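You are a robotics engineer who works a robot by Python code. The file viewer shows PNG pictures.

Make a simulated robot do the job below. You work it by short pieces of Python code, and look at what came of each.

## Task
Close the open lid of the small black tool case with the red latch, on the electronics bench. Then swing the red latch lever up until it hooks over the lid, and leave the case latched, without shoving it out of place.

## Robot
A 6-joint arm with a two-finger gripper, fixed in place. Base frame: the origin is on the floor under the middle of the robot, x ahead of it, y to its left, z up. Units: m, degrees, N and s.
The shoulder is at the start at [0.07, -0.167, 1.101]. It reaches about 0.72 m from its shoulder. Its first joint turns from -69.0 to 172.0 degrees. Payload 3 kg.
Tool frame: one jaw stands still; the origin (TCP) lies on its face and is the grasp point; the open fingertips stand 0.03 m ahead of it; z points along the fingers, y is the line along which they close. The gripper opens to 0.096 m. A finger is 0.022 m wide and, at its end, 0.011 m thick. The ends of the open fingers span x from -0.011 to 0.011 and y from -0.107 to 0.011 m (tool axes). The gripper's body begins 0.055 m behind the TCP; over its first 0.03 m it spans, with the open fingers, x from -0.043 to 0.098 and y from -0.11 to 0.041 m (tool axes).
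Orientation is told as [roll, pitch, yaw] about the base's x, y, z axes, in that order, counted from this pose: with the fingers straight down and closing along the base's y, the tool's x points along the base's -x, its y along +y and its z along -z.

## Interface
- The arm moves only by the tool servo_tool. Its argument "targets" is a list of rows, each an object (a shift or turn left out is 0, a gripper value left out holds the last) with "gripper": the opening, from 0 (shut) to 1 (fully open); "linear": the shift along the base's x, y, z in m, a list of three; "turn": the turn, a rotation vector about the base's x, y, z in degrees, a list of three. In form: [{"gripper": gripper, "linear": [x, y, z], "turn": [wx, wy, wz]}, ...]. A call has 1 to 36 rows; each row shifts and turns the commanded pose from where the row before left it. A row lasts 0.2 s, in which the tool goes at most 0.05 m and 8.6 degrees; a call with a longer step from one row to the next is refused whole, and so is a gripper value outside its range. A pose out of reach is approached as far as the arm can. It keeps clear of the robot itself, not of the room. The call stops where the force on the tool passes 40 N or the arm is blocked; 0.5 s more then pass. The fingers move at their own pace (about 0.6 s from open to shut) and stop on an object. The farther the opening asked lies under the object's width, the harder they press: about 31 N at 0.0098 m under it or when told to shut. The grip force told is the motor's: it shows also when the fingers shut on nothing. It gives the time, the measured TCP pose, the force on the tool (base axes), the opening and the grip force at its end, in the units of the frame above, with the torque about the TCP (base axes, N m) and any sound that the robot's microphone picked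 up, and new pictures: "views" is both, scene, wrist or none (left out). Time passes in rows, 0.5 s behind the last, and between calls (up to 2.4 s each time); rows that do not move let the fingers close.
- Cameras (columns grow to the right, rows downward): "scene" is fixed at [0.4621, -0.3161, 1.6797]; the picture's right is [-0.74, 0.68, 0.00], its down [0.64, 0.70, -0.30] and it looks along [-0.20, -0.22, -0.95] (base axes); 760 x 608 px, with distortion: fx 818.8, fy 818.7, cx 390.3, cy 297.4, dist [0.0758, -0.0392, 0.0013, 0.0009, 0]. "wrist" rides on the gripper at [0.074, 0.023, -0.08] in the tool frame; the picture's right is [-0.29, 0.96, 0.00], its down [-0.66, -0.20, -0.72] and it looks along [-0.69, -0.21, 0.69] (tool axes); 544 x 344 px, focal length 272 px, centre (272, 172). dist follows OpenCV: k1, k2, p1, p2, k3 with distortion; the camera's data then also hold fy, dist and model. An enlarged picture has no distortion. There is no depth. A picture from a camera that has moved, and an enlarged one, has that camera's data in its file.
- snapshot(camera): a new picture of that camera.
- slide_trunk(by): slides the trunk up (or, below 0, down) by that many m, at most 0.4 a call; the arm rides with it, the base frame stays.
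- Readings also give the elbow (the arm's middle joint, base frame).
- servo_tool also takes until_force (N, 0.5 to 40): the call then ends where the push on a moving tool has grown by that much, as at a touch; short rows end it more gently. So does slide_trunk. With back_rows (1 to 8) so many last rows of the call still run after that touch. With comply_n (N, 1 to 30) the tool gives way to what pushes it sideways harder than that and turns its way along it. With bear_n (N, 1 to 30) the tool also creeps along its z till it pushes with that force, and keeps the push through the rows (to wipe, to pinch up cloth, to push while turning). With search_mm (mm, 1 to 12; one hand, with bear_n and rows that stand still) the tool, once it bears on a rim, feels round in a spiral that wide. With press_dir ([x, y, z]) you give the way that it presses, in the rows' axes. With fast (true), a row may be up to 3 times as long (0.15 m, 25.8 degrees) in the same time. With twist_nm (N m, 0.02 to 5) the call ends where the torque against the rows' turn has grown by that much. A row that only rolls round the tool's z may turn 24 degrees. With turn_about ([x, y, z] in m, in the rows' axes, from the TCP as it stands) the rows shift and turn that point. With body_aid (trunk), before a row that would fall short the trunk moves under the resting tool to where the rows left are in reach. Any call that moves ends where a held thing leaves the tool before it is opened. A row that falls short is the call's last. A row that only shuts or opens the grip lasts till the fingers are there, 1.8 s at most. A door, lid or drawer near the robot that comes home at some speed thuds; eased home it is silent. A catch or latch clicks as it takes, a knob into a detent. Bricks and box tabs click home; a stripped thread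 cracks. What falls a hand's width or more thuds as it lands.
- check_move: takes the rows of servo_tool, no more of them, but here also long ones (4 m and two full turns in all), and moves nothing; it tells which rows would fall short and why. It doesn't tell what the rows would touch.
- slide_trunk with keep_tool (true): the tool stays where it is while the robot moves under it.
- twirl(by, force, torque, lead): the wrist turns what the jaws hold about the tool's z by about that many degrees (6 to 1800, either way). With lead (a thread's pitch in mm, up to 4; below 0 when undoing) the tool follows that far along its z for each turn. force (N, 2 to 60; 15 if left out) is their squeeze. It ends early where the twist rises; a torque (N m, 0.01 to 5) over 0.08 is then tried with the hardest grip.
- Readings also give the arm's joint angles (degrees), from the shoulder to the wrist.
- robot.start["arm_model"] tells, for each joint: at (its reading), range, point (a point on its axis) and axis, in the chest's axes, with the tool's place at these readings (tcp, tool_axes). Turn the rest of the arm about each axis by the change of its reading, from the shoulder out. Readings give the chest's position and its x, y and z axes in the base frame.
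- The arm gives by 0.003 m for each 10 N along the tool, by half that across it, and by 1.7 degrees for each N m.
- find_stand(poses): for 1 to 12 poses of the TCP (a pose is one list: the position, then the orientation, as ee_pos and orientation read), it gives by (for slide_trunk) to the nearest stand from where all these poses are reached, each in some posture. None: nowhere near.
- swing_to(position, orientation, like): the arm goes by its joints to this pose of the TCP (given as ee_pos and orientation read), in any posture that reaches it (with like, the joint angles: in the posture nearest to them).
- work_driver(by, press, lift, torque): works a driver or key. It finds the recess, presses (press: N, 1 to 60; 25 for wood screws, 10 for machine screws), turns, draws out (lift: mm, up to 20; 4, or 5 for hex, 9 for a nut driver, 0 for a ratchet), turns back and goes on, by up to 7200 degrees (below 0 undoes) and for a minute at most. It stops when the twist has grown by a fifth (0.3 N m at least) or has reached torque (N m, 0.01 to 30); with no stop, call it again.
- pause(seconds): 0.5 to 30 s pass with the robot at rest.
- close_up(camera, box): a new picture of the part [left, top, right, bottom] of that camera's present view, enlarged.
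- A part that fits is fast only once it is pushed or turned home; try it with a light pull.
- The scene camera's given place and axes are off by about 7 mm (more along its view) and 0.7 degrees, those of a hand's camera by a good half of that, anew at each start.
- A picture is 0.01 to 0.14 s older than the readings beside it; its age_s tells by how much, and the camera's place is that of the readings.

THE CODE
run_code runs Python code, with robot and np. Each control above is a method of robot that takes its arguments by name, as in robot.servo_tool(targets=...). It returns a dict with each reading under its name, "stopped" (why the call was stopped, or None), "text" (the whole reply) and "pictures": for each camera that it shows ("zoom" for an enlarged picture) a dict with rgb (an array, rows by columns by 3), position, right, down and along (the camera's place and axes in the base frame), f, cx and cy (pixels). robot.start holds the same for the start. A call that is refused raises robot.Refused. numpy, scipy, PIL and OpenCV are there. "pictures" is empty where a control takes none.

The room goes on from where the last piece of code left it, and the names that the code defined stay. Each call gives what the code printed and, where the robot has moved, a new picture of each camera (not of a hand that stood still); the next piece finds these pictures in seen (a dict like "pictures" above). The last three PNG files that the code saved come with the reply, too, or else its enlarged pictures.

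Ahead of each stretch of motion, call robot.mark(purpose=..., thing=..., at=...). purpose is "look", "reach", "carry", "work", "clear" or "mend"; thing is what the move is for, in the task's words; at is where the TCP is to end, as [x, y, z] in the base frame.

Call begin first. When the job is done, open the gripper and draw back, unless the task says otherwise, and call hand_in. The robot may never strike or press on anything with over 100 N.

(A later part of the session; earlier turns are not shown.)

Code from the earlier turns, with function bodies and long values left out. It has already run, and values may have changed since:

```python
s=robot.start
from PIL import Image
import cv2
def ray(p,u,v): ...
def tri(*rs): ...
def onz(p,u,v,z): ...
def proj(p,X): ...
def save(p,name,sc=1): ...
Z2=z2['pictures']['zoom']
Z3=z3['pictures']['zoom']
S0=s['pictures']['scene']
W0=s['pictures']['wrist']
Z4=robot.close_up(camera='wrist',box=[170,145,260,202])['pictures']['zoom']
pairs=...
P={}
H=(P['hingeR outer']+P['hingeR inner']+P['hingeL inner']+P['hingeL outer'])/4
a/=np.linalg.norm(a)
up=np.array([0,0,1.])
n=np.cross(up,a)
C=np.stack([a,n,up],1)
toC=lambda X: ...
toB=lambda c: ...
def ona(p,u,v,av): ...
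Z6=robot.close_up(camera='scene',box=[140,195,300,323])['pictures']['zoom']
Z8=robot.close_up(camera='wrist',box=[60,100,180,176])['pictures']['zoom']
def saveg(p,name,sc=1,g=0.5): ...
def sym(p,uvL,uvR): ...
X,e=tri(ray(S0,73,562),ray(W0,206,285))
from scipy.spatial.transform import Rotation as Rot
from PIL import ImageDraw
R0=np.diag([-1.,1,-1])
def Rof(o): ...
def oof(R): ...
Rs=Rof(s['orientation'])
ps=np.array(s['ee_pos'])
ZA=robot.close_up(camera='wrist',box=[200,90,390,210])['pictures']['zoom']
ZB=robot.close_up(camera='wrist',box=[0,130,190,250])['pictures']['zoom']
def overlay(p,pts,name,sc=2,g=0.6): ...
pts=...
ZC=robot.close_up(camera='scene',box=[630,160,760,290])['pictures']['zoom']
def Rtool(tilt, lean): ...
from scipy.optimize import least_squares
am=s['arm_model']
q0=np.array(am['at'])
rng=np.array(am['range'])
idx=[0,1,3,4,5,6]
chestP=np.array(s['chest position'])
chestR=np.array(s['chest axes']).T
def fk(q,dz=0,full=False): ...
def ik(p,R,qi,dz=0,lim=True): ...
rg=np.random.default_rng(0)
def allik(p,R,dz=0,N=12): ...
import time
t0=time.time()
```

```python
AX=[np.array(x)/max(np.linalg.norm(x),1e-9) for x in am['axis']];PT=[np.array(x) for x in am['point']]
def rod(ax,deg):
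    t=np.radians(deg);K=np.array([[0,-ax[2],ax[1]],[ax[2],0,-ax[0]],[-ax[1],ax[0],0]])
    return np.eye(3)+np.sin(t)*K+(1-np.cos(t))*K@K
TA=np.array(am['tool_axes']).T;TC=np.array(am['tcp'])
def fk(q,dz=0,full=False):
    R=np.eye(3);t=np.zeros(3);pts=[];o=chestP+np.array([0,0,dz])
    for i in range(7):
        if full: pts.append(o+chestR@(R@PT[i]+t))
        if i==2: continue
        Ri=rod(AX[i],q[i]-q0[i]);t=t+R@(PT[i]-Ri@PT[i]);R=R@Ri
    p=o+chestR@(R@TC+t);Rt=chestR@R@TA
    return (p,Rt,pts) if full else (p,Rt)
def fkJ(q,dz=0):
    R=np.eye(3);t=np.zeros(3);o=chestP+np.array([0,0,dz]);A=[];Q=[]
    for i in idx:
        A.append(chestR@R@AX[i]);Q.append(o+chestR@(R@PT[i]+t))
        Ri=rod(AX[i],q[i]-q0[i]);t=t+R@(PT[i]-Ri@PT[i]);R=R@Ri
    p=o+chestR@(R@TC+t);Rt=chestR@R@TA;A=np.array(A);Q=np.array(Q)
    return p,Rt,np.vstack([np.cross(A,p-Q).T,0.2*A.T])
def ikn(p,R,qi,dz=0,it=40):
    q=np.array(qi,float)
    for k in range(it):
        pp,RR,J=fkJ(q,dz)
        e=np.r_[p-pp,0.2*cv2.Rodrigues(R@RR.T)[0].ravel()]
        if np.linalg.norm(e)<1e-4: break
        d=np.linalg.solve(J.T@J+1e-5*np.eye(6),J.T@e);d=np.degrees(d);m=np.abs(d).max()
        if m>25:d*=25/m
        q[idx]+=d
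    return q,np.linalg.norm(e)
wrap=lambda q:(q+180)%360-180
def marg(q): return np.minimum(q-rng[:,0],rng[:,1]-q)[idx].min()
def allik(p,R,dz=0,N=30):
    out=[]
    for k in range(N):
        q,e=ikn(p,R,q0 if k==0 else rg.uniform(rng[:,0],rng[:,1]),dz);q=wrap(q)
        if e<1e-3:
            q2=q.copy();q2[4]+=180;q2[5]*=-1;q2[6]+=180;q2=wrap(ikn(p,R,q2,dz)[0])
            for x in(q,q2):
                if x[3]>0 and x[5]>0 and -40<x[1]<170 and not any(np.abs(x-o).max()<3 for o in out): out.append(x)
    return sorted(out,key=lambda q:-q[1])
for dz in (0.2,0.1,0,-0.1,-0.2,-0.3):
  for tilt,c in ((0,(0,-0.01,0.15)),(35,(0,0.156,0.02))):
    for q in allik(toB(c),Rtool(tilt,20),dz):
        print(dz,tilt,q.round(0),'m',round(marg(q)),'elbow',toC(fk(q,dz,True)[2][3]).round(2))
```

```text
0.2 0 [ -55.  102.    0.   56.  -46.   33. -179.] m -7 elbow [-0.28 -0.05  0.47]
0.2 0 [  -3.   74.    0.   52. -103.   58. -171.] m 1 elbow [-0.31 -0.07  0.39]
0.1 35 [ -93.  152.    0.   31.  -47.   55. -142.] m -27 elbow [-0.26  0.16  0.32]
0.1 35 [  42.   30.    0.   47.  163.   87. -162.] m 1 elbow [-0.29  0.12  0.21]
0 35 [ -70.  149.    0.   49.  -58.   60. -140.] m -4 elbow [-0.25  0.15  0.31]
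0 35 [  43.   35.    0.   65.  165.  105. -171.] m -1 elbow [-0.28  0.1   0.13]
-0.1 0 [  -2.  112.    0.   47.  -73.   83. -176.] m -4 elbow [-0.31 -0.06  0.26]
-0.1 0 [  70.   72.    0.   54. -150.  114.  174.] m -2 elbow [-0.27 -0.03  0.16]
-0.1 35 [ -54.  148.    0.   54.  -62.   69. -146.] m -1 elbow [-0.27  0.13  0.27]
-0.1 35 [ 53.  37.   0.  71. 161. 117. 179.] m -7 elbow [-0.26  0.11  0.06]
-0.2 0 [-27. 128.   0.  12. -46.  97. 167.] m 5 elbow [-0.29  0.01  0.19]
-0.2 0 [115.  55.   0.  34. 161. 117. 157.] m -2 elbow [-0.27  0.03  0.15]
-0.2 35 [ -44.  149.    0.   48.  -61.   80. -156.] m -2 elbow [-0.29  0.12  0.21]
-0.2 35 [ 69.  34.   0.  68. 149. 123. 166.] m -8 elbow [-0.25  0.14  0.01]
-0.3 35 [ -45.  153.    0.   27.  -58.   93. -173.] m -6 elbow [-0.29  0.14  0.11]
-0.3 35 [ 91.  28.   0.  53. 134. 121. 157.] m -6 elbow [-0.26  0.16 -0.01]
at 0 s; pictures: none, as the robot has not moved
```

```python
def Rtool(tilt,lean,flip=False):
    Rb=np.stack([[-1,0,0],[0,1,0],[0,0,-1]],1).astype(float)
    if flip: Rb=Rb@np.diag([-1,-1,1])
    Rl=Rot.from_rotvec([0,-np.radians(lean),0]).as_matrix()
    Rt=Rot.from_rotvec([-np.radians(tilt),0,0]).as_matrix()
    return C@Rt@Rl@Rb
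def allik(p,R,dz=0,N=16):
    out=[]
    seeds=[q0,[-50,140,0,50,-60,60,0],[40,30,0,60,160,100,0],[40,30,0,60,-20,-100,0],[0,110,0,70,100,-80,0],[0,70,0,50,-100,60,0],[0,60,0,70,70,-60,0],[-50,130,0,70,120,-60,0]]
    for k in range(N):
        q,e=ikn(p,R,seeds[k] if k<len(seeds) else rg.uniform(rng[:,0],rng[:,1]),dz,30);q=wrap(q)
        if e<1e-3 and marg(q)>0 and not any(np.abs(q-o).max()<3 for o in out): out.append(q)
    return sorted(out,key=lambda q:-q[1])
t0=time.time()
keys={'open':(0,(0,-0.055,0.135)),'shut':(35,(0,0.125,0.04)),'pre':(15,(0,0.125,0.04))}
for dz in (0.2,0.1,0,-0.1):
  for lean in (15,25,35,45):
    print('dz',dz,'lean',lean)
    for k,(tilt,c) in keys.items():
        print('   ',k,[ (q[idx].round().astype(int).tolist(),round(marg(q))) for q in allik(toB(np.array(c)-[0.025*np.sin(np.radians(lean)),0,0]),Rtool(tilt,lean,True),dz,10)])
print(time.time()-t0)
```

```text
dz 0.2 lean 15
    open [([-59, 110, 66, 131, -30, -164], 7), ([-11, 74, 69, 72, -61, -154], 18), ([2, 72, 39, -102, 62, -5], 37)]
    shut []
    pre [([38, 25, 34, -1, -68, -152], 20)]
dz 0.2 lean 25
    open []
    shut [([34, 30, 40, 162, 71, 25], 2), ([37, 18, 25, -31, -63, -139], 23)]
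    pre [([23, 25, 53, -4, -66, -145], 27)]
dz 0.2 lean 35
    open []
    shut [([22, 31, 56, 161, 69, 29], 3), ([24, 18, 42, -35, -61, -137], 35)]
    pre [([14, 24, 61, -11, -58, -138], 34)]
dz 0.2 lean 45
    open []
    shut [([14, 31, 65, 157, 63, 34], 7), ([16, 18, 49, -43, -54, -130], 41)]
    pre [([8, 23, 64, -22, -49, -128], 44)]
dz 0.1 lean 15
    open []
    shut [([41, 22, 43, -21, -90, -155], 17)]
    pre [([32, 46, 57, -161, 88, 18], 3), ([32, 31, 63, 6, -92, -153], 19)]
dz 0.1 lean 25
    open []
    shut [([29, 22, 60, -23, -87, -154], 18)]
    pre [([-66, 134, 89, 73, -31, -83], 0), ([21, 49, 70, -159, 83, 26], 5), ([20, 32, 77, 4, -87, -147], 25)]
dz 0.1 lean 35
    open []
    shut [([19, 23, 71, -26, -81, -151], 21)]
    pre [([-65, 128, 95, 43, -37, -62], 1), ([12, 52, 80, -161, 75, 35], 3), ([11, 33, 85, -1, -79, -142], 30)]
dz 0.1 lean 45
    open []
    shut [([11, 23, 78, -30, -73, -147], 25)]
    pre [([3, 32, 89, -9, -69, -135], 37)]
dz 0 lean 15
    open []
    shut [([-65, 144, 51, -59, 64, 35], 1), ([45, 25, 58, -21, -106, -164], 8)]
    pre [([-49, 138, 85, 112, -46, -121], 9), ([-53, 132, 60, -55, 53, 30], 13), ([39, 51, 66, -159, 104, 16], 5), ([38, 35, 73, 8, -109, -156], 6)]
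dz 0 lean 25
    open []
    shut [([-55, 143, 93, 87, -55, -100], 4), ([-58, 143, 65, -75, 56, 49], 4), ([34, 26, 73, -21, -103, -163], 9)]
    pre [([-46, 129, 72, -74, 46, 47], 18), ([-42, 127, 99, 80, -47, -99], 20), ([28, 57, 79, -153, 97, 25], 11), ([27, 38, 87, 9, -103, -150], 12)]
dz 0 lean 35
    open []
    shut [([-54, 143, 76, -93, 52, 66], 4), ([-51, 136, 102, 64, -60, -87], 11), ([25, 27, 85, -21, -97, -161], 11)]
    pre [([-42, 128, 82, -96, 42, 66], 19), ([-39, 117, 106, 54, -54, -87], 27), ([17, 63, 89, -151, 88, 34], 13), ([16, 41, 97, 8, -96, -144], 19)]
dz 0 lean 45
    open []
    shut [([-53, 143, 85, -111, 52, 84], 4), ([-51, 128, 108, 44, -66, -79], 15), ([15, 29, 93, -23, -89, -157], 15)]
    pre [([-41, 129, 91, -119, 44, 89], 18), ([-39, 108, 110, 33, -60, -79], 27), ([7, 69, 97, -152, 79, 45], 12), ([6, 44, 104, 3, -86, -137], 29)]
dz -0.1 lean 15
    open [([-4, 110, 37, -73, 88, -5], 27), ([8, 108, 68, 98, -90, -158], 14)]
    shut [([-50, 143, 53, -63, 75, 29], 4)]
    pre [([-35, 139, 84, 117, -60, -129], 8), ([-38, 132, 59, -58, 67, 26], 15)]
dz -0.1 lean 25
    open []
    shut [([-38, 143, 95, 93, -66, -112], 4), ([-41, 142, 68, -76, 67, 41], 5)]
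    pre [([-25, 129, 100, 91, -60, -113], 18), ([-29, 129, 72, -74, 60, 39], 18), ([44, 58, 80, -157, 111, 17], 4)]
dz -0.1 lean 35
    open []
    shut [([-36, 140, 80, -91, 62, 53], 7), ([-32, 133, 106, 72, -69, -102], 14)]
    pre [([-22, 125, 84, -92, 57, 52], 22), ([-18, 115, 110, 66, -67, -103], 32), ([32, 66, 90, -149, 102, 26], 13), ([32, 44, 100, 10, -110, -152], 5)]
dz -0.1 lean 45
    open []
    shut [([-31, 137, 90, -107, 61, 65], 10), ([-29, 122, 114, 51, -76, -97], 25), ([28, 33, 99, -19, -103, -169], 3)]
    pre [([-16, 120, 94, -111, 58, 65], 27), ([-13, 99, 116, 44, -76, -102], 28), ([20, 76, 98, -143, 90, 39], 21), ([19, 51, 109, 12, -101, -142], 14)]
1.5232691764831543
at 0 s; pictures: none, as the robot has not moved
```

```python
TIP=np.array([-0.011,0,0.029])   # lowest corner of the fixed finger (flip=True)
def poseF(Fc,tilt,lean):
    R=Rtool(tilt,lean,True);return toB(Fc)-R@TIP,R
def lidpt(al,r,t):
    c,s_=np.cos(np.radians(al)),np.sin(np.radians(al));return np.array([r*c-t*s_,r*s_+t*c])
res=[]
for dz in (0,-0.04,-0.08,-0.12,-0.16,-0.2):
 for t0_ in (10,20,30):
  for l0 in (10,15,20,25,30):
   for l1 in (20,25,30,35,40):
    q=np.array([-10,115,0,45,-73,80,10.]);ok=True;ms=[];sv=[]
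    seq=[]
    for u in np.linspace(0,1,9):
        al=104*(1-u);F=lidpt(al,0.118-0.013*u,0.028-0.009*u)
        seq.append(poseF([0,*F],t0_+(35-t0_)*u,l0+(l1-l0)*u))
    seq.insert(0,(seq[0][0]+[0,0,0.04]+0.02*n,seq[0][1]))
    seq.append(poseF([0,0.124,0.04],25,l1));seq.append(poseF([0,0.124,0.017],25,l1))
    for p,R in seq:
        q,e=ikn(p,R,q,dz,25)
        if e>1e-3: ok=False;break
        ms.append(marg(q));sv.append(np.linalg.svd(fkJ(q,dz)[2])[1][-1])
    if ok and min(ms)>1: res.append((dz,t0_,l0,l1,round(min(ms),1),round(min(sv),3)))
for dz in (0,-0.04,-0.08,-0.12,-0.16,-0.2):
  for t0_ in (10,20,30):
    r=sorted([x for x in res if x[0]==dz and x[1]==t0_],key=lambda x:-(x[5]+0.001*x[4]))
    print([tuple(map(float,x)) for x in r[:4]])
print(np.linalg.svd(fkJ(q0)[2])[1])
```

```text
[(0.0, 10.0, 10.0, 40.0, 4.9, 0.028), (0.0, 10.0, 10.0, 35.0, 4.8, 0.028), (0.0, 10.0, 10.0, 30.0, 4.7, 0.028), (0.0, 10.0, 10.0, 25.0, 4.3, 0.028)]
[(0.0, 20.0, 10.0, 40.0, 4.9, 0.034), (0.0, 20.0, 10.0, 35.0, 4.8, 0.034), (0.0, 20.0, 10.0, 30.0, 4.7, 0.034), (0.0, 20.0, 10.0, 25.0, 4.3, 0.034)]
[(0.0, 30.0, 10.0, 40.0, 4.9, 0.04), (0.0, 30.0, 10.0, 35.0, 4.8, 0.04), (0.0, 30.0, 10.0, 30.0, 4.7, 0.04), (0.0, 30.0, 10.0, 25.0, 4.3, 0.04)]
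[(-0.04, 10.0, 10.0, 40.0, 7.1, 0.029), (-0.04, 10.0, 10.0, 35.0, 6.6, 0.029), (-0.04, 10.0, 10.0, 30.0, 5.9, 0.029), (-0.04, 10.0, 10.0, 25.0, 5.3, 0.029)]
[(-0.04, 20.0, 10.0, 40.0, 7.1, 0.035), (-0.04, 20.0, 10.0, 35.0, 6.6, 0.035), (-0.04, 20.0, 15.0, 40.0, 7.1, 0.034), (-0.04, 20.0, 10.0, 30.0, 5.9, 0.035)]
[(-0.04, 30.0, 15.0, 40.0, 7.1, 0.041), (-0.04, 30.0, 15.0, 35.0, 6.6, 0.041), (-0.04, 30.0, 10.0, 40.0, 7.1, 0.04), (-0.04, 30.0, 15.0, 30.0, 5.9, 0.041)]
[(-0.08, 10.0, 15.0, 40.0, 8.6, 0.032), (-0.08, 10.0, 15.0, 35.0, 7.5, 0.032), (-0.08, 10.0, 15.0, 30.0, 6.5, 0.032), (-0.08, 10.0, 15.0, 25.0, 5.6, 0.032)]
[(-0.08, 20.0, 15.0, 40.0, 8.6, 0.037), (-0.08, 20.0, 15.0, 35.0, 7.5, 0.037), (-0.08, 20.0, 15.0, 30.0, 6.5, 0.037), (-0.08, 20.0, 15.0, 25.0, 5.6, 0.037)]
[(-0.08, 30.0, 15.0, 40.0, 8.6, 0.043), (-0.08, 30.0, 15.0, 35.0, 7.5, 0.043), (-0.08, 30.0, 15.0, 30.0, 6.5, 0.043), (-0.08, 30.0, 20.0, 40.0, 8.6, 0.04)]
[(-0.12, 10.0, 20.0, 40.0, 9.1, 0.034), (-0.12, 10.0, 20.0, 35.0, 7.7, 0.034), (-0.12, 10.0, 20.0, 30.0, 6.4, 0.034), (-0.12, 10.0, 20.0, 25.0, 5.2, 0.034)]
[(-0.12, 20.0, 20.0, 40.0, 9.1, 0.04), (-0.12, 20.0, 20.0, 35.0, 7.7, 0.04), (-0.12, 20.0, 20.0, 30.0, 6.4, 0.04), (-0.12, 20.0, 20.0, 25.0, 5.2, 0.04)]
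[(-0.12, 30.0, 20.0, 40.0, 9.1, 0.045), (-0.12, 30.0, 20.0, 35.0, 7.7, 0.045), (-0.12, 30.0, 20.0, 30.0, 6.4, 0.045), (-0.12, 30.0, 20.0, 25.0, 5.2, 0.045)]
[(-0.16, 10.0, 25.0, 40.0, 8.5, 0.037), (-0.16, 10.0, 25.0, 35.0, 6.9, 0.037), (-0.16, 10.0, 25.0, 30.0, 5.5, 0.037), (-0.16, 10.0, 25.0, 25.0, 4.2, 0.037)]
[(-0.16, 20.0, 25.0, 40.0, 8.5, 0.043), (-0.16, 20.0, 25.0, 35.0, 6.9, 0.043), (-0.16, 20.0, 25.0, 30.0, 5.5, 0.043), (-0.16, 20.0, 25.0, 25.0, 4.2, 0.043)]
[(-0.16, 30.0, 25.0, 40.0, 8.5, 0.047), (-0.16, 30.0, 25.0, 35.0, 6.9, 0.047), (-0.16, 30.0, 25.0, 30.0, 5.5, 0.047), (-0.16, 30.0, 20.0, 40.0, 8.5, 0.043)]
[(-0.2, 10.0, 30.0, 40.0, 7.1, 0.038), (-0.2, 10.0, 30.0, 35.0, 5.4, 0.038), (-0.2, 10.0, 30.0, 30.0, 3.9, 0.038), (-0.2, 10.0, 30.0, 25.0, 2.7, 0.038)]
[(-0.2, 20.0, 30.0, 40.0, 7.1, 0.045), (-0.2, 20.0, 30.0, 35.0, 5.4, 0.045), (-0.2, 20.0, 30.0, 30.0, 3.9, 0.045), (-0.2, 20.0, 30.0, 25.0, 2.7, 0.045)]
[(-0.2, 30.0, 30.0, 40.0, 6.9, 0.05), (-0.2, 30.0, 30.0, 35.0, 5.3, 0.05), (-0.2, 30.0, 30.0, 30.0, 3.9, 0.05), (-0.2, 30.0, 30.0, 25.0, 2.7, 0.05)]
[0.3971 0.3334 0.2288 0.1953 0.149  0.0535]
at 0 s; pictures: none, as the robot has not moved
```

```python
def rows_from(poses,start,gaps=None):
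    p,R=start;rows=[]
    for i,(p2,R2) in enumerate(poses):
        r={'linear':[float(x) for x in p2-p],'turn':[float(x) for x in Rot.from_matrix(R2@R.T).as_rotvec(degrees=True)]}
        if gaps is not None and gaps[i] is not None: r['gripper']=float(np.clip(gaps[i]/0.096,0,1))
        rows.append(r);p,R=p2,R2
    return rows
def lim(rows): return max(np.linalg.norm(r['linear']) for r in rows),max(np.linalg.norm(r['turn']) for r in rows)
pA,RA=poseF([0,-0.045,0.185],20,10)
qA,e=ikn(pA,RA,[-10,115,0,45,-73,80,10.]);print(qA,e)
N=32
u=np.linspace(0,1,N+1);v=np.minimum(1,np.minimum((u[1:]+u[:-1])/2,1-(u[1:]+u[:-1])/2)/0.11);us=np.cumsum(v)/v.sum()
p00,R00=fk(q0)
poses=[]
for x in us:
    p,R=fk(q0+(qA-q0)*x)
    poses.append((p+(ps-p00)*(1-x),R))
poses[-1]=(pA,RA)
for (p,R),x in list(zip(poses,us))[::3]: print(round(x,2),toC(p),(C.T@R)[:,2],round(np.linalg.svd(fkJ(q0+(qA-q0)*x)[2])[1][-1],3))
rowsA=rows_from(poses,(ps,Rs))
print(lim(rowsA),robot.check_move(targets=rowsA)['text'])
# cartesian alternative
q=q0.copy();poses2=[]
yawT=np.degrees(np.arctan2(n[1],n[0]))-90-180
Rf=Rot.from_euler('z',yawT,degrees=True).as_matrix()@Rs
rv=Rot.from_matrix(RA@Rf.T).as_rotvec()
c0=toC(ps);c1=toC(pA)
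for x in us:
    c=c0+(c1-c0)*np.array([1-(1-x)**1.3,x**1.3,x**1.3])
    R=Rot.from_rotvec(rv*x).as_matrix()@Rot.from_euler('z',yawT*x,degrees=True).as_matrix()@Rs
    poses2.append((toB(c),R));q,e=ikn(toB(c),R,q)
    print(round(x,2),c,q.round(),round(e,4),round(np.linalg.svd(fkJ(q)[2])[1][-1],3))
rowsB=rows_from(poses2,(ps,Rs))
print(lim(rowsB),robot.check_move(targets=rowsB)['text'])
```

```text
[-27.5973 120.8275   0.      37.1193 -69.754   84.8389  -0.5405] 2.149031775777527e-07
0.0 [-0.386   0.1121  0.3098] [-0.001   0.0025 -1.    ] 0.054
0.08 [-0.357   0.125   0.3177] [-0.0256  0.0498 -0.9984] 0.059
0.18 [-0.3115  0.1386  0.3226] [-0.0421  0.1028 -0.9938] 0.066
0.29 [-0.2622  0.1455  0.32  ] [-0.0382  0.1359 -0.99  ] 0.069
0.39 [-0.2113  0.1442  0.3102] [-0.0172  0.1448 -0.9893] 0.07
0.5 [-0.1613  0.1336  0.2947] [ 0.0162  0.1263 -0.9919] 0.067
0.61 [-0.1144  0.1135  0.2754] [ 0.0561  0.0783 -0.9954] 0.063
0.71 [-0.0725  0.084   0.2546] [ 0.0966  0.0009 -0.9953] 0.056
0.82 [-0.0373  0.0462  0.2354] [ 0.1326 -0.1035 -0.9858] 0.049
0.92 [-0.0098  0.0018  0.2205] [ 0.16   -0.2303 -0.9599] 0.042
1.0 [ 0.005  -0.0323  0.2139] [ 0.173 -0.33  -0.928] 0.036
(np.float64(0.018455884377278745), np.float64(8.079888796777476)) every row is in reach
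0.0 [-0.3852  0.111   0.3091] [  46.  121.    0.  124.  -41.  113. -147.] 0.0001 0.052
0.02 [-0.3776  0.1103  0.3086] [  45.  120.    0.  123.  -43.  114. -145.] 0.0 0.052
0.04 [-0.365   0.1086  0.3075] [  44.  118.    0.  121.  -45.  116. -140.] 0.0 0.051
0.08 [-0.3475  0.1057  0.3056] [  43.  115.    0.  119.  -49.  118. -134.] 0.0 0.049
0.11 [-0.3301  0.1024  0.3035] [  42.  113.    0.  116.  -54.  120. -128.] 0.0 0.046
0.15 [-0.313   0.0988  0.3011] [  41.  110.    0.  113.  -58.  122. -123.] 0.0 0.044
0.18 [-0.296   0.0949  0.2986] [  40.  109.    0.  111.  -62.  123. -118.] 0.0 0.041
0.22 [-0.2793  0.0908  0.2959] [  39.  107.    0.  108.  -66.  124. -113.] 0.0 0.038
0.25 [-0.2627  0.0865  0.293 ] [  38.  106.    0.  105.  -70.  125. -109.] 0.0 0.036
0.29 [-0.2464  0.082   0.2901] [  36.  105.    0.  102.  -73.  125. -105.] 0.0 0.034
0.32 [-0.2304  0.0774  0.287 ] [  35.  105.    0.  100.  -77.  125. -101.] 0.0 0.034
0.36 [-0.2146  0.0726  0.2839] [ 33. 106.   0.  97. -79. 124. -97.] 0.0 0.033
0.39 [-0.199   0.0676  0.2806] [ 31. 106.   0.  94. -81. 122. -93.] 0.0 0.034
0.43 [-0.1838  0.0625  0.2773] [ 28. 107.   0.  91. -83. 120. -88.] 0.0 0.036
0.46 [-0.1688  0.0573  0.2739] [ 25. 108.   0.  88. -84. 118. -84.] 0.0 0.038
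0.5 [-0.154   0.052   0.2704] [ 22. 109.   0.  85. -85. 116. -79.] 0.0 0.04
0.54 [-0.1396  0.0465  0.2668] [ 19. 111.   0.  82. -85. 113. -74.] 0.0 0.043
0.57 [-0.1256  0.041   0.2632] [ 16. 112.   0.  79. -85. 110. -69.] 0.0 0.045
0.61 [-0.1118  0.0353  0.2595] [ 12. 113.   0.  75. -85. 108. -64.] 0.0 0.047
0.64 [-0.0984  0.0296  0.2557] [  9. 114.   0.  72. -84. 105. -59.] 0.0 0.049
0.68 [-0.0854  0.0237  0.2518] [  5. 115.   0.  68. -83. 102. -53.] 0.0 0.05
0.71 [-0.0729  0.0178  0.2479] [  1. 117.   0.  65. -82. 100. -48.] 0.0 0.05
0.75 [-0.0607  0.0117  0.244 ] [ -3. 117.   0.  61. -81.  98. -42.] 0.0 0.05
0.78 [-0.0491  0.0056  0.24  ] [ -6. 118.   0.  58. -80.  95. -37.] 0.0 0.049
0.82 [-0.038  -0.0006  0.2359] [-10. 119.   0.  54. -78.  93. -31.] 0.0 0.047
0.85 [-0.0275 -0.0069  0.2318] [-14. 120.   0.  50. -76.  91. -26.] 0.0 0.045
0.89 [-0.0178 -0.0132  0.2276] [-18. 120.   0.  47. -74.  89. -20.] 0.0 0.043
0.92 [-0.0089 -0.0197  0.2234] [-21. 121.   0.  43. -72.  88. -15.] 0.0 0.041
0.96 [-0.0011 -0.0262  0.2192] [-25. 121.   0.  40. -71.  86.  -9.] 0.0 0.038
0.98 [ 0.0034 -0.0308  0.2161] [-27. 121.   0.  38. -70.  85.  -4.] 0.0 0.036
1.0 [ 0.0054 -0.0336  0.2142] [-27. 121.   0.  37. -70.  85.  -2.] 0.0001 0.036
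1.0 [ 0.0058 -0.0346  0.2136] [-28. 121.   0.  37. -70.  85.  -1.] 0.0 0.036
(np.float64(0.017822961693221145), np.float64(7.843043802635112)) would fall short: row 4, 5, 6, 7, 8, 9, 10, 11, 12, 13, 15, 16, 17, 19, 23, 28, 30 (row 4: joint 5 at its end (1 is at the shoulder); short by 0.017 m and 7.0 degrees; another posture of the arm reaches the last pose; with body_aid the robot looks for a place from which the rows are in reach)
at 0 s; pictures: scene, wrist
```

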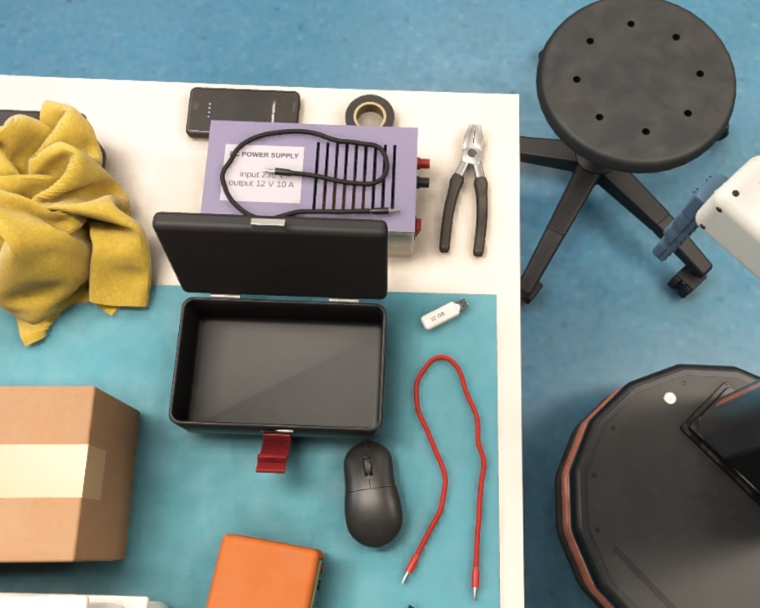

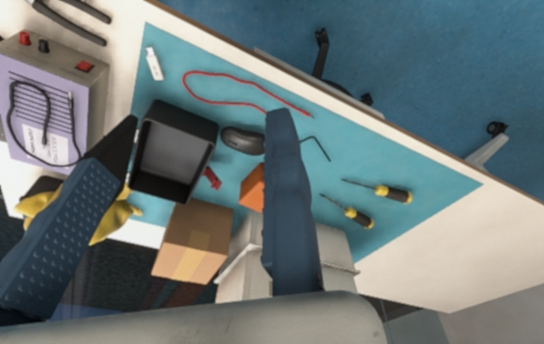

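```python
gaps=[None]*N;gaps[18]=0.056
rowsA=rows_from(poses,(ps,Rs),gaps)
robot.mark(purpose='reach',thing='open lid of the black tool case',at=[float(x) for x in pA])
r=robot.servo_tool(targets=rowsA,views='both');print(r['text'])
def cur(r): return np.array(r['ee_pos']),Rof(r['orientation'])
def rep(r):
    p,R=cur(r);g=r['finger_gap']
    print('F',toC(p+R@TIP),'M',toC(p+R@(TIP-[0,g,0])),'gap',g,'force(case)',np.array(r['force'])@C,'grip',r['grasp_force'],'stopped',r['stopped'])
rep(r);r1=r
W1=r['pictures']['wrist'];S1=r['pictures']['scene']
saveg(W1,'w1.png',2,0.7)
```

```text
time_s: 7.2
ee_pos: [0.3483, -0.6185, 1.0513]
orientation: [20.2, 9.5, 139.1]
force: [0.0, -0.4, 0.0]
wrist_torque: [0.01, 0.0, 0.02]
finger_gap: 0.0559
grasp_force: 0.2
joint angles: [-27.1, 121.0, 0.0, 37.6, -70.0, 84.9, -0.3]
elbow: [0.1562, -0.3907, 1.2121]
joints allow a turn about the tool's z of: [170.0, -170.0]
trunk travel left (down, up): [-0.679, 0.261]
chest position: [0.0006, -0.0038, 1.1022]
chest axes: [[1.0, 0.0, -0.0005], [0.0, 1.0, 0.0031], [0.0005, -0.0031, 1.0]]
F [ 0.0019 -0.0444  0.1844] M [0.0017 0.0082 0.1654] gap 0.0559 force(case) [ 0.2806 -0.2851  0.    ] grip 0.2 stopped None
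at 7 s; pictures: scene, wrist, w1.png
```

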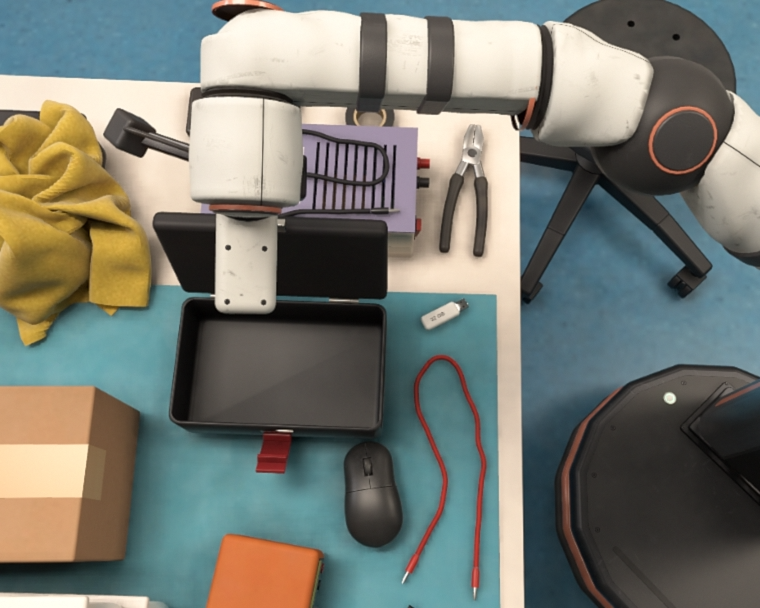

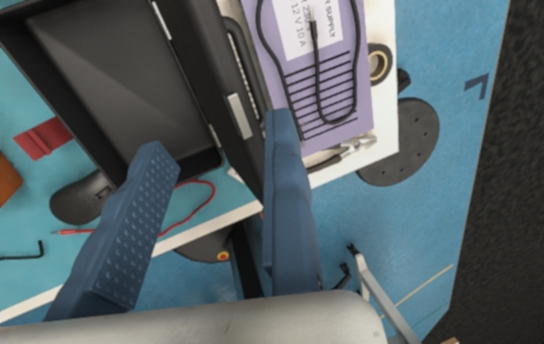

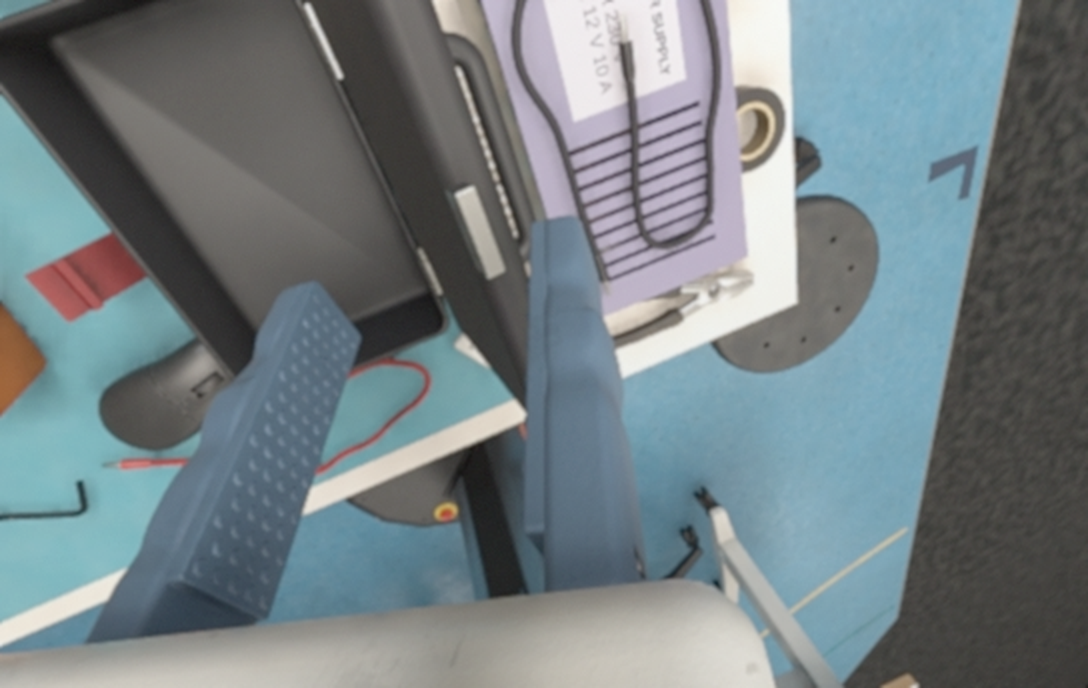

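```python
Y1=robot.close_up(camera='wrist',box=[100,0,360,164])['pictures']['zoom']
Y2=robot.close_up(camera='wrist',box=[0,100,230,245])['pictures']['zoom']
Y3=robot.close_up(camera='wrist',box=[190,80,310,156])['pictures']['zoom']
pp=[P[k] for k in ('hingeR outer','hingeR inner','hingeL inner','hingeL outer','latch tip R','latch tip L','cable tip','psu plug tip','wheel')]+[toB([x,-0.032,0.1424]) for x in(-.0155,.0155)]+[toB([x,-0.0268,0.141]) for x in(-.0155,.0155)]
overlay(Y1,pp,'a.png');overlay(Y2,pp,'b.png');overlay(Y3,pp,'c.png')
```

```text
at 7 s; pictures: a.png, b.png, c.png
```

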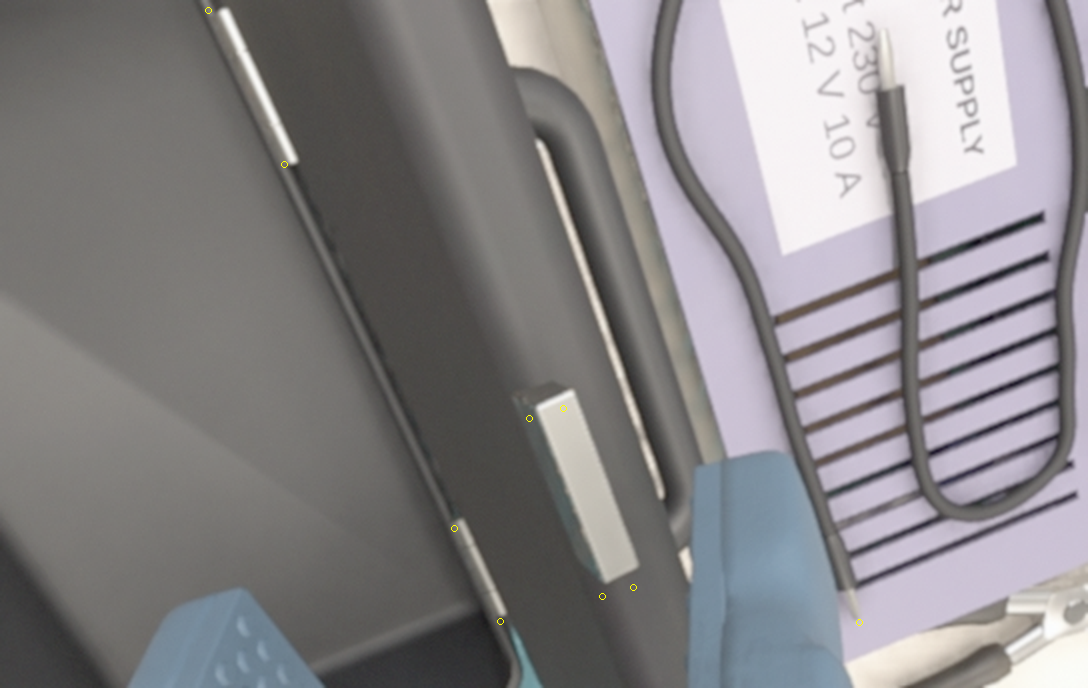

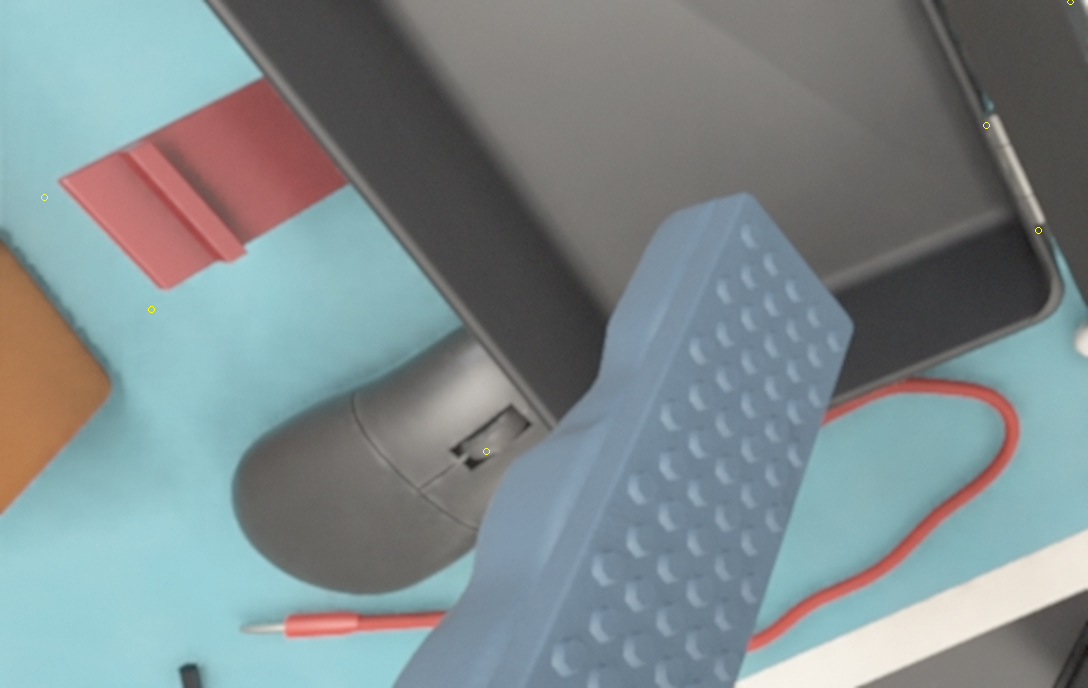

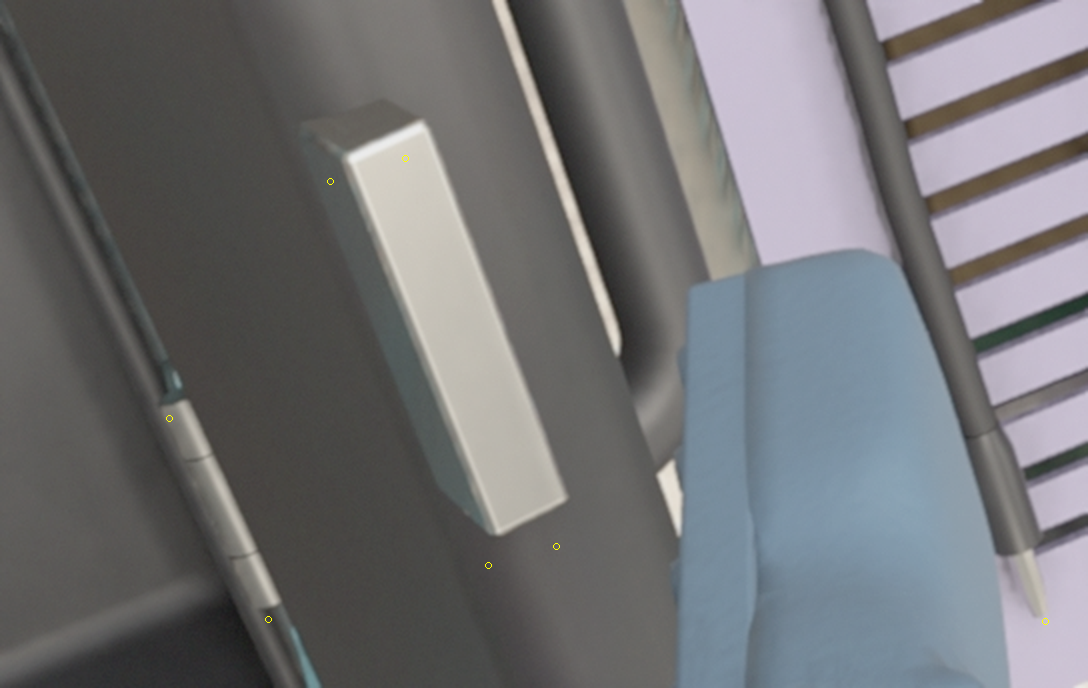

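```python
obs={k:[(x[0],x[1],x[2],'S' if i==0 else 'W0') for i,x in enumerate(v)] for k,v in pairs.items() if not k.startswith('rim') and k not in('lever root R',)}
def add(k,p,u,v,view,sc=2): obs.setdefault(k,[]).append((p,u/sc,v/sc,view))
add('hingeL outer',Y1,223,11,'W1');add('hingeL inner',Y1,292,162,'W1');add('hingeR inner',Y3,175,403,'W1');add('hingeR outer',Y3,266,607,'W1')
add('latch tip L',Y2,61,181,'W1');add('latch tip R',Y2,165,289,'W1');add('psu plug tip',Y3,1042,618,'W1');add('wheel',Y2,492,438,'W1')
add('hook top R',Y2,229,262,'W1');add('hook top L',Y2,130,151,'W1')
for k,a_,b_ in (('kTBL',(526,111),(425,122)),('kTBR',(685,116),(568,497)),('kTFL',(524,139),(347,158)),('kTFR',(685,144),(497,535)),('kLL',(531,171),(302,127)),('kLR',(687,176),(441,490))):
    add(k,Z6,*a_,'S',1);add(k,Y3,*b_,'W1')
views={'W0':W0,'W1':W1};toolp={'W0':(ps,Rs),'W1':cur(r1)}
for k,w in views.items(): print((w['position']-toolp[k][0])@toolp[k][1], w['right']@toolp[k][1],w['down']@toolp[k][1])
camT=np.mean([(w['position']-toolp[k][0])@toolp[k][1] for k,w in views.items()],0)
def camR(p): return np.stack([p['right'],p['down'],p['along']],1)
camRT=Rot.from_matrix([toolp[k][1].T@camR(w) for k,w in views.items()]).mean().as_matrix()
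nrm=lambda p,u,v:(lambda d:d[:2]/d[2])(ray(p,u,v)[1]@camR(p))
fing=[(nrm(ZB,540/2,156/2),1,0.0962),(nrm(ZB,692/2,300/2),-1,0.0962),(nrm(Y2,748/2,192/2),1,0.0559),(nrm(Y2,855/2,325/2),-1,0.0559),(nrm(Y3,690/2,286/2),1,0)]
def BA(verbose=True):
    names=[k for k in obs if len(obs[k])>=2];vn=list(views)
    O=[(i,nrm(p,u,v),vw,np.array(p['position']),camR(p),max(1.0/p['f'],0.0006 if vw=='S' else 0.001)) for i,k in enumerate(names) for p,u,v,vw in obs[k]]
    X0=np.array([tri(*[ray(p,u,v) for p,u,v,_ in obs[k]])[0] for k in names])
    nb=15+6*len(vn)
    def cam(x,vw,pos,R):
        if vw=='S': return pos+R@x[0:3],R@Rot.from_rotvec(x[3:6]).as_matrix()
        j=15+6*vn.index(vw)
        return pos+R@(x[6:9]+x[j:j+3]),R@Rot.from_rotvec(x[9:12]+x[j+3:j+6]).as_matrix()
    def f(x):
        X=x[nb:].reshape(-1,3);res=[];cc={}
        for i,m,vw,pos,R,sg in O:
            if vw not in cc: cc[vw]=cam(x,vw,pos,R)
            o,Rc=cc[vw];c=(X[i]-o)@Rc;res+=list((c[:2]/c[2]-m)/sg)
        o=camT+camRT@x[6:9];Rc=camRT@Rot.from_rotvec(x[9:12]).as_matrix()
        for m,sx,g in fing:
            c=(np.array([sx*x[12],(-g-x[14]) if g else x[14],x[13]])-o)@Rc;res+=list((c[:2]/c[2]-m)/0.002)
        res+=list(x[0:3]/[.005,.005,.008])+list(x[3:6]/.008)+list(x[6:9]/[.003,.003,.005])+list(x[9:12]/.005)+[(x[12]-.0105)/.001,(x[13]-.029)/.002,(x[14]-0.0005)/.0007]
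        for j in range(len(vn)): res+=list(x[15+6*j:18+6*j]/.0007)+list(x[18+6*j:21+6*j]/.002)
        return np.array(res)
    x0=np.r_[np.zeros(12),.011,.03,0,np.zeros(6*len(vn)),X0.ravel()]
    so=least_squares(f,x0,loss='soft_l1',f_scale=1.5,x_scale=0.001);x=so.x
    cov=np.linalg.inv(so.jac.T@so.jac);sd=np.sqrt(np.diag(cov))
    if verbose: print('cost',so.cost,len(so.fun)-len(x),'\nscene',x[:6],'\nwrist',x[6:12],sd[6:12],'\nfinger',x[12:15],sd[12:15])
    Pn={k:x[nb+3*i:nb+3*i+3] for i,k in enumerate(names)}
    def fix(p,vw):
        if vw=='S' or vw in vn: o,R=cam(x,vw,np.array(p['position']),camR(p))
        else: o,R=np.array(p['position'])+camR(p)@x[6:9],camR(p)@Rot.from_rotvec(x[9:12]).as_matrix()
        q=dict(p);q.update(position=o,right=R[:,0],down=R[:,1],along=R[:,2]);return q
    if verbose:
        for i,k in enumerate(names): print(k,toC(Pn[k]),sd[nb+3*i:nb+3*i+3])
    return Pn,fix,x
Pn,fix,xba=BA()
```

```text
[ 0.0744  0.0219 -0.0818] [-0.2931  0.956   0.0017] [-0.662  -0.2017 -0.7219]
[ 0.0745  0.0219 -0.0814] [-0.2947  0.9557 -0.0009] [-0.6595 -0.204  -0.7236]
cost 9.137234469415569 53 
scene [ 0.0002 -0.0016 -0.007  -0.0025 -0.0011  0.0073] 
wrist [ 0.0015 -0.0047 -0.0021  0.0033 -0.001   0.0006] [0.0004 0.0014 0.0017 0.0032 0.0025 0.0026] 
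finger [0.0107 0.0284 0.0009] [0.0002 0.0018 0.0003]
mat corner [-0.2385 -0.0383 -0.0834] [0.0014 0.0018 0.0044]
cable tip [-0.2117  0.3003 -0.0812] [0.0018 0.0015 0.0034]
usb text [-0.1677 -0.0069 -0.0757] [0.001  0.0013 0.0031]
hingeR outer [-0.0776 -0.0031 -0.0115] [0.0009 0.0011 0.0026]
hingeR inner [-0.0455 -0.0035 -0.0122] [0.0009 0.0011 0.0027]
hingeL inner [ 0.0525 -0.0047 -0.0124] [0.001  0.0013 0.0029]
hingeL outer [ 0.0847 -0.0049 -0.0122] [0.001  0.0014 0.003 ]
latch tip R [-0.0097  0.1819 -0.0115] [0.0011 0.0011 0.0027]
latch tip L [ 0.0196  0.1814 -0.0108] [0.0012 0.0011 0.0027]
hook top R [-0.0099  0.1679 -0.0134] [0.0011 0.0011 0.0027]
hook top L [ 0.0196  0.1675 -0.0135] [0.0012 0.0011 0.0027]
hook base L [ 0.0201  0.1729 -0.0185] [0.0012 0.0012 0.003 ]
hook base R [-0.0096  0.173  -0.0181] [0.0012 0.0012 0.0029]
lever root L [ 0.0197  0.1471 -0.0442] [0.0012 0.0012 0.0031]
wheel [-0.094   0.1704 -0.0547] [0.0011 0.0011 0.003 ]
psu plug tip [-0.1205 -0.1063  0.0025] [0.001  0.0012 0.0025]
psu corner [-0.1377 -0.0823 -0.0029] [0.0009 0.0014 0.0027]
kTBL [ 0.019  -0.038   0.1314] [0.0009 0.0011 0.0025]
kTBR [-0.0126 -0.0381  0.1307] [0.0009 0.001  0.0024]
kTFL [ 0.0188 -0.0319  0.1318] [0.0008 0.001  0.0025]
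kTFR [-0.0131 -0.0317  0.1312] [0.0009 0.001  0.0024]
kLL [ 0.0189 -0.03    0.1205] [0.0008 0.0011 0.0025]
kLR [-0.0124 -0.0292  0.1207] [0.0008 0.0011 0.0024]
at 7 s; pictures: none, as the robot has not moved
```

```python
def setframe(Pn):
    global H,a,n,C
    H=sum(Pn[k] for k in('hingeR outer','hingeR inner','hingeL inner','hingeL outer'))/4
    n=(Pn['latch tip R']+Pn['latch tip L'])/2-H;n[2]=0;n/=np.linalg.norm(n);a=np.cross(n,up);C=np.stack([a,n,up],1)
setframe(Pn);print(H,a)
for k in Pn: print(k,toC(Pn[k]))
Z2f=fix(Z2,'S');Z4f=fix(Z4,'W0');Z8f=fix(Z8,'W0');Y1f=fix(Y1,'W1');Y2f=fix(Y2,'W1');Z6f=fix(Z6,'S')
print('plate top',sym(Z2f,(289,243),(491,251)))
def line2(p,u,v):
    o,d=ray(p,u,v);return toC(o)[1:],(d@C)[1:]
def x2(l1,l2):
    t=np.linalg.solve(np.stack([l1[1],-l2[1]],1),l2[0]-l1[0]);return l1[0]+t[0]*l1[1]
print('rim top front',x2(line2(Z2f,380,212),line2(Y2f,350/2,168/2)))
print('lid back top edge',x2(line2(Z6f,300,89),line2(Y1f,560/2,208/2)))
print('handle outer at z .06',(lambda l:l[0]+l[1]*(0.06-l[0][1])/l[1][1])(line2(Y1f,645/2,280/2)))
print('handle ends',toC(onz(Y1f,520/2,66/2,H[2]+0.065)),toC(onz(Y1f,680/2,548/2,H[2]+0.065)))
for nm,uv in {'lid back low':(620,135),'lid back hi':(160,560),'lid front low':(708,175),'lid front mid':(350,540)}.items():
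    print(nm,ona(Z8f,uv[0]/2,uv[1]/2,-0.108))
for nm,uv in {'root bottom':(472,251),'root top':(455,258),'tip bottom':(634,458),'hooktop1':(541,412),'hooktop2':(553,428),'hookbase1':(566,401)}.items():
    print(nm,ona(Z4f,uv[0]/2,uv[1]/2,-0.0148))
rep(r1)
```

```text
[ 0.3664 -0.5943  0.8261] [ 0.7074 -0.7068  0.    ]
mat corner [-0.2417 -0.0361 -0.0713]
cable tip [-0.2175  0.3028 -0.0691]
usb text [-0.1712 -0.0041 -0.0637]
hingeR outer [-0.0811  0.0003  0.0006]
hingeR inner [-0.049   0.0002 -0.0002]
hingeL inner [ 0.0489 -0.0003 -0.0003]
hingeL outer [ 0.0812 -0.0002 -0.0001]
latch tip R [-0.0146  0.1859  0.0006]
latch tip L [0.0146 0.1855 0.0013]
hook top R [-0.0147  0.1719 -0.0013]
hook top L [ 0.0148  0.1716 -0.0014]
hook base L [ 0.0152  0.1771 -0.0064]
hook base R [-0.0144  0.1769 -0.006 ]
lever root L [ 0.0151  0.1513 -0.0322]
wheel [-0.0989  0.1737 -0.0426]
psu plug tip [-0.1233 -0.1031  0.0146]
psu corner [-0.1407 -0.0793  0.0092]
kTBL [ 0.0157 -0.0339  0.1435]
kTBR [-0.0159 -0.0341  0.1428]
kTFL [ 0.0155 -0.0277  0.1439]
kTFR [-0.0164 -0.0278  0.1433]
kLL [ 0.0155 -0.0258  0.1325]
kLR [-0.0158 -0.0253  0.1328]
plate top (array([ 0.0179,  0.1416, -0.0216]), array([-0.0179,  0.1417, -0.0216]))
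rim top front [ 0.1381 -0.0046]
lid back top edge [-0.043   0.1292]
handle outer at z .06 [-0.0635  0.06  ]
handle ends [ 0.0547 -0.0521  0.065 ] [-0.0525 -0.0508  0.065 ]
lid back low [-0.108  -0.0198  0.0007]
lid back hi [-0.108  -0.0419  0.1291]
lid front low [-0.108  -0.0031  0.0027]
lid front mid [-0.108  -0.0213  0.1145]
root bottom [-0.0148  0.1506 -0.0369]
root top [-0.0148  0.1479 -0.0337]
tip bottom [-0.0148  0.1876 -0.0003]
hooktop1 [-0.0148  0.1692 -0.0039]
hooktop2 [-0.0148  0.1719 -0.0011]
hookbase1 [-0.0148  0.1733 -0.0084]
F [-0.0014 -0.0404  0.1965] M [-0.0019  0.0122  0.1775] gap 0.0559 force(case) [ 0.2827 -0.283   0.    ] grip 0.2 stopped None
at 7 s; pictures: none, as the robot has not moved
```

```python
def th(al): return np.interp(al,[0,15,100],[35,35,20])
def ln(al): return np.interp(al,[0,15,100],[27,27,10])
def Fpush(al):
    be=np.radians(th(al)-(90-al));rF=np.interp(al,[0,30,60,100],[0.106,0.106,0.114,0.118])
    t=0.019+(max(0,np.tan(be))*(0.133-rF)+0.007*(1/np.cos(max(be,0))-1))
    return lidpt(al,rF,t)
p,R=cur(r1);Fs=toC(p+R@TIP)
F0=np.array([-0.058,0.121])
seq=[];gp=[]
for x in (0.1,0.3,0.55,0.8,0.96):
    F=Fs[1:]+(F0-Fs[1:])*x;seq.append(poseF([-0.002,*F],20,10));gp.append(None)
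seq.append(poseF([-0.002,-0.055,0.116],20,10));gp.append(None)
for al in (100,97,93,88.5,84,79,74,69,64,59,54,50,47.5):
    seq.append(poseF([-0.002,*Fpush(al)],th(al),ln(al)));gp.append(0.044 if al==93 else None)
    print(al,Fpush(al))
rows=rows_from(seq,(p,R),gp);print(lim(rows))
ck=robot.check_move(targets=rows)['text'];print(ck)
if 'every row' in ck:
    robot.mark(purpose='work',thing='lid of the black tool case',at=[float(x) for x in seq[-1][0]])
    r2=robot.servo_tool(targets=rows,views='both');print(r2['text']);rep(r2)
    W2=r2['pictures']['wrist'];saveg(W2,'w2.png',2,0.7)
```

```text
100 [-0.0488  0.1112]
97 [-0.042   0.1134]
93 [-0.0328  0.1157]
88.5 [-0.0225  0.1175]
84 [-0.012   0.1183]
79 [-0.0005  0.1182]
74 [0.0109 0.1169]
69 [0.0221 0.1146]
64 [0.033  0.1112]
59 [0.0423 0.1073]
54 [0.0507 0.1021]
50 [0.057  0.0975]
47.5 [0.0608 0.0944]
(np.float64(0.019388179716655504), np.float64(1.3336142430940898))
every row is in reach
time_s: 11.4
ee_pos: [0.4194, -0.5388, 0.9477]
orientation: [30.8, 17.5, 145.2]
force: [0.8, 1.9, -0.4]
wrist_torque: [0.02, 0.0, 0.02]
finger_gap: 0.0438
grasp_force: 0.8
joint angles: [-39.9, 130.1, 0.0, 64.4, -77.2, 65.3, 34.3]
elbow: [0.2025, -0.3671, 1.2134]
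joints allow a turn about the tool's z of: [130.0, -200.0]
trunk travel left (down, up): [-0.679, 0.261]
chest position: [0.0011, -0.0034, 1.1022]
chest axes: [[1.0, 0.0, -0.0009], [0.0, 1.0, 0.0027], [0.0009, -0.0027, 1.0]]
F [-0.0021  0.0616  0.0945] M [-0.0021  0.0998  0.0731] gap 0.0438 force(case) [-0.777   1.9095 -0.4   ] grip 0.8 stopped None
at 11 s; pictures: scene, wrist, w2.png
```

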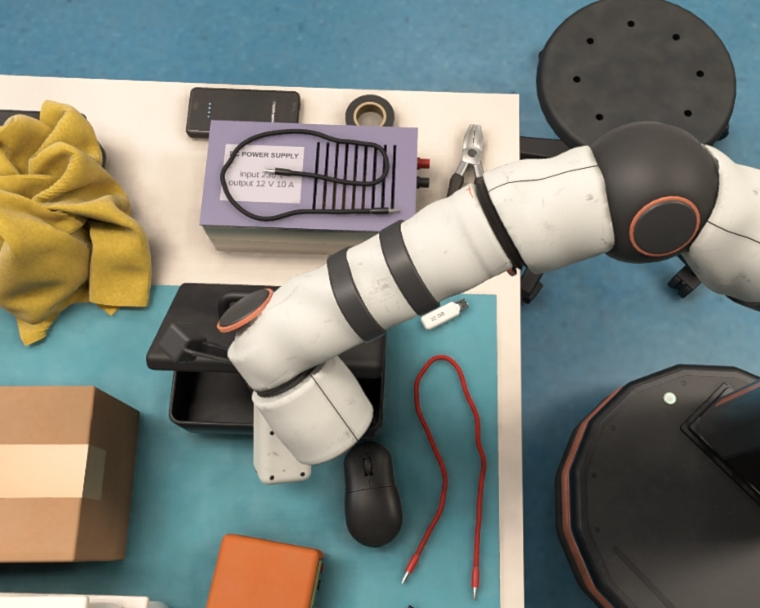

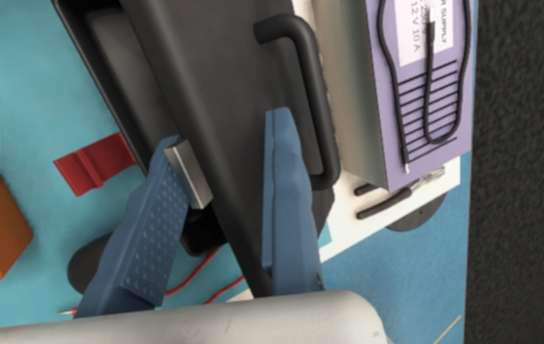

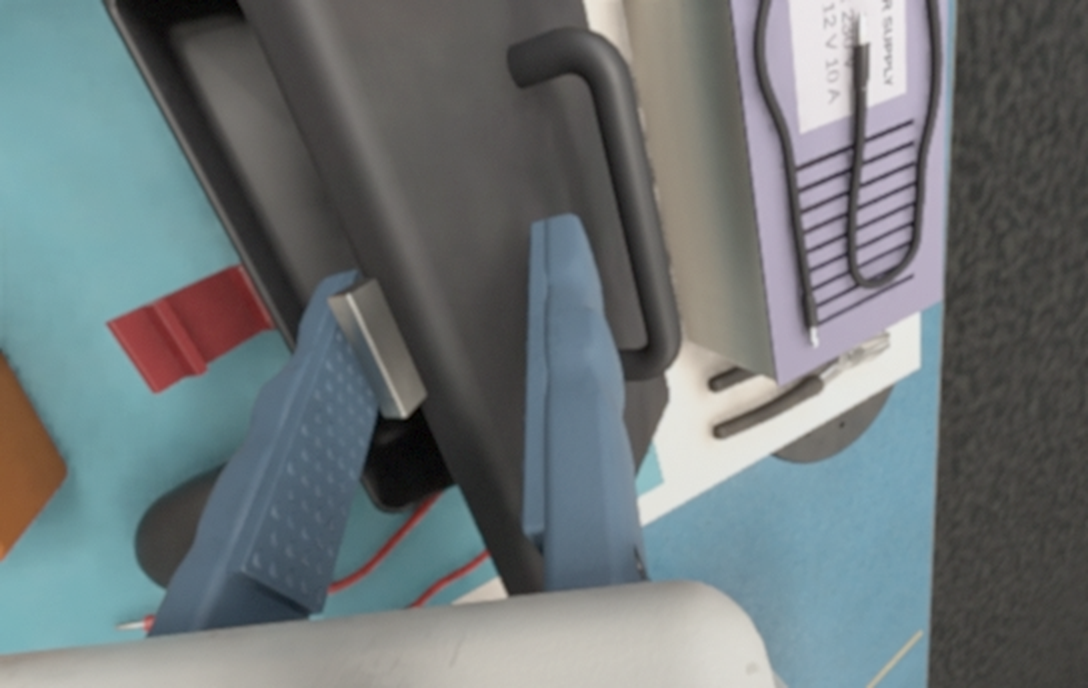

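```python
X1=robot.close_up(camera='wrist',box=[120,125,260,213])['pictures']['zoom']
X2=robot.close_up(camera='wrist',box=[30,115,170,203])['pictures']['zoom']
X3=robot.close_up(camera='wrist',box=[330,120,470,208])['pictures']['zoom']
pp=[Pn[k] for k in('latch tip R','latch tip L','hook top R','hook top L','hook base L','hook base R','psu plug tip','psu corner')]
p,R=cur(r2);g=r2['finger_gap']
pf=[p+R@np.array([x,-g,z]) for x in(-.0107,.0107) for z in(0.0284,0.0184,0.0084)]
overlay(fix(X1,'n'),pf,'a.png');overlay(fix(X2,'n'),pp,'b.png');overlay(fix(X3,'n'),pp,'c.png')
```

```text
at 11 s; pictures: a.png, b.png, c.png
```

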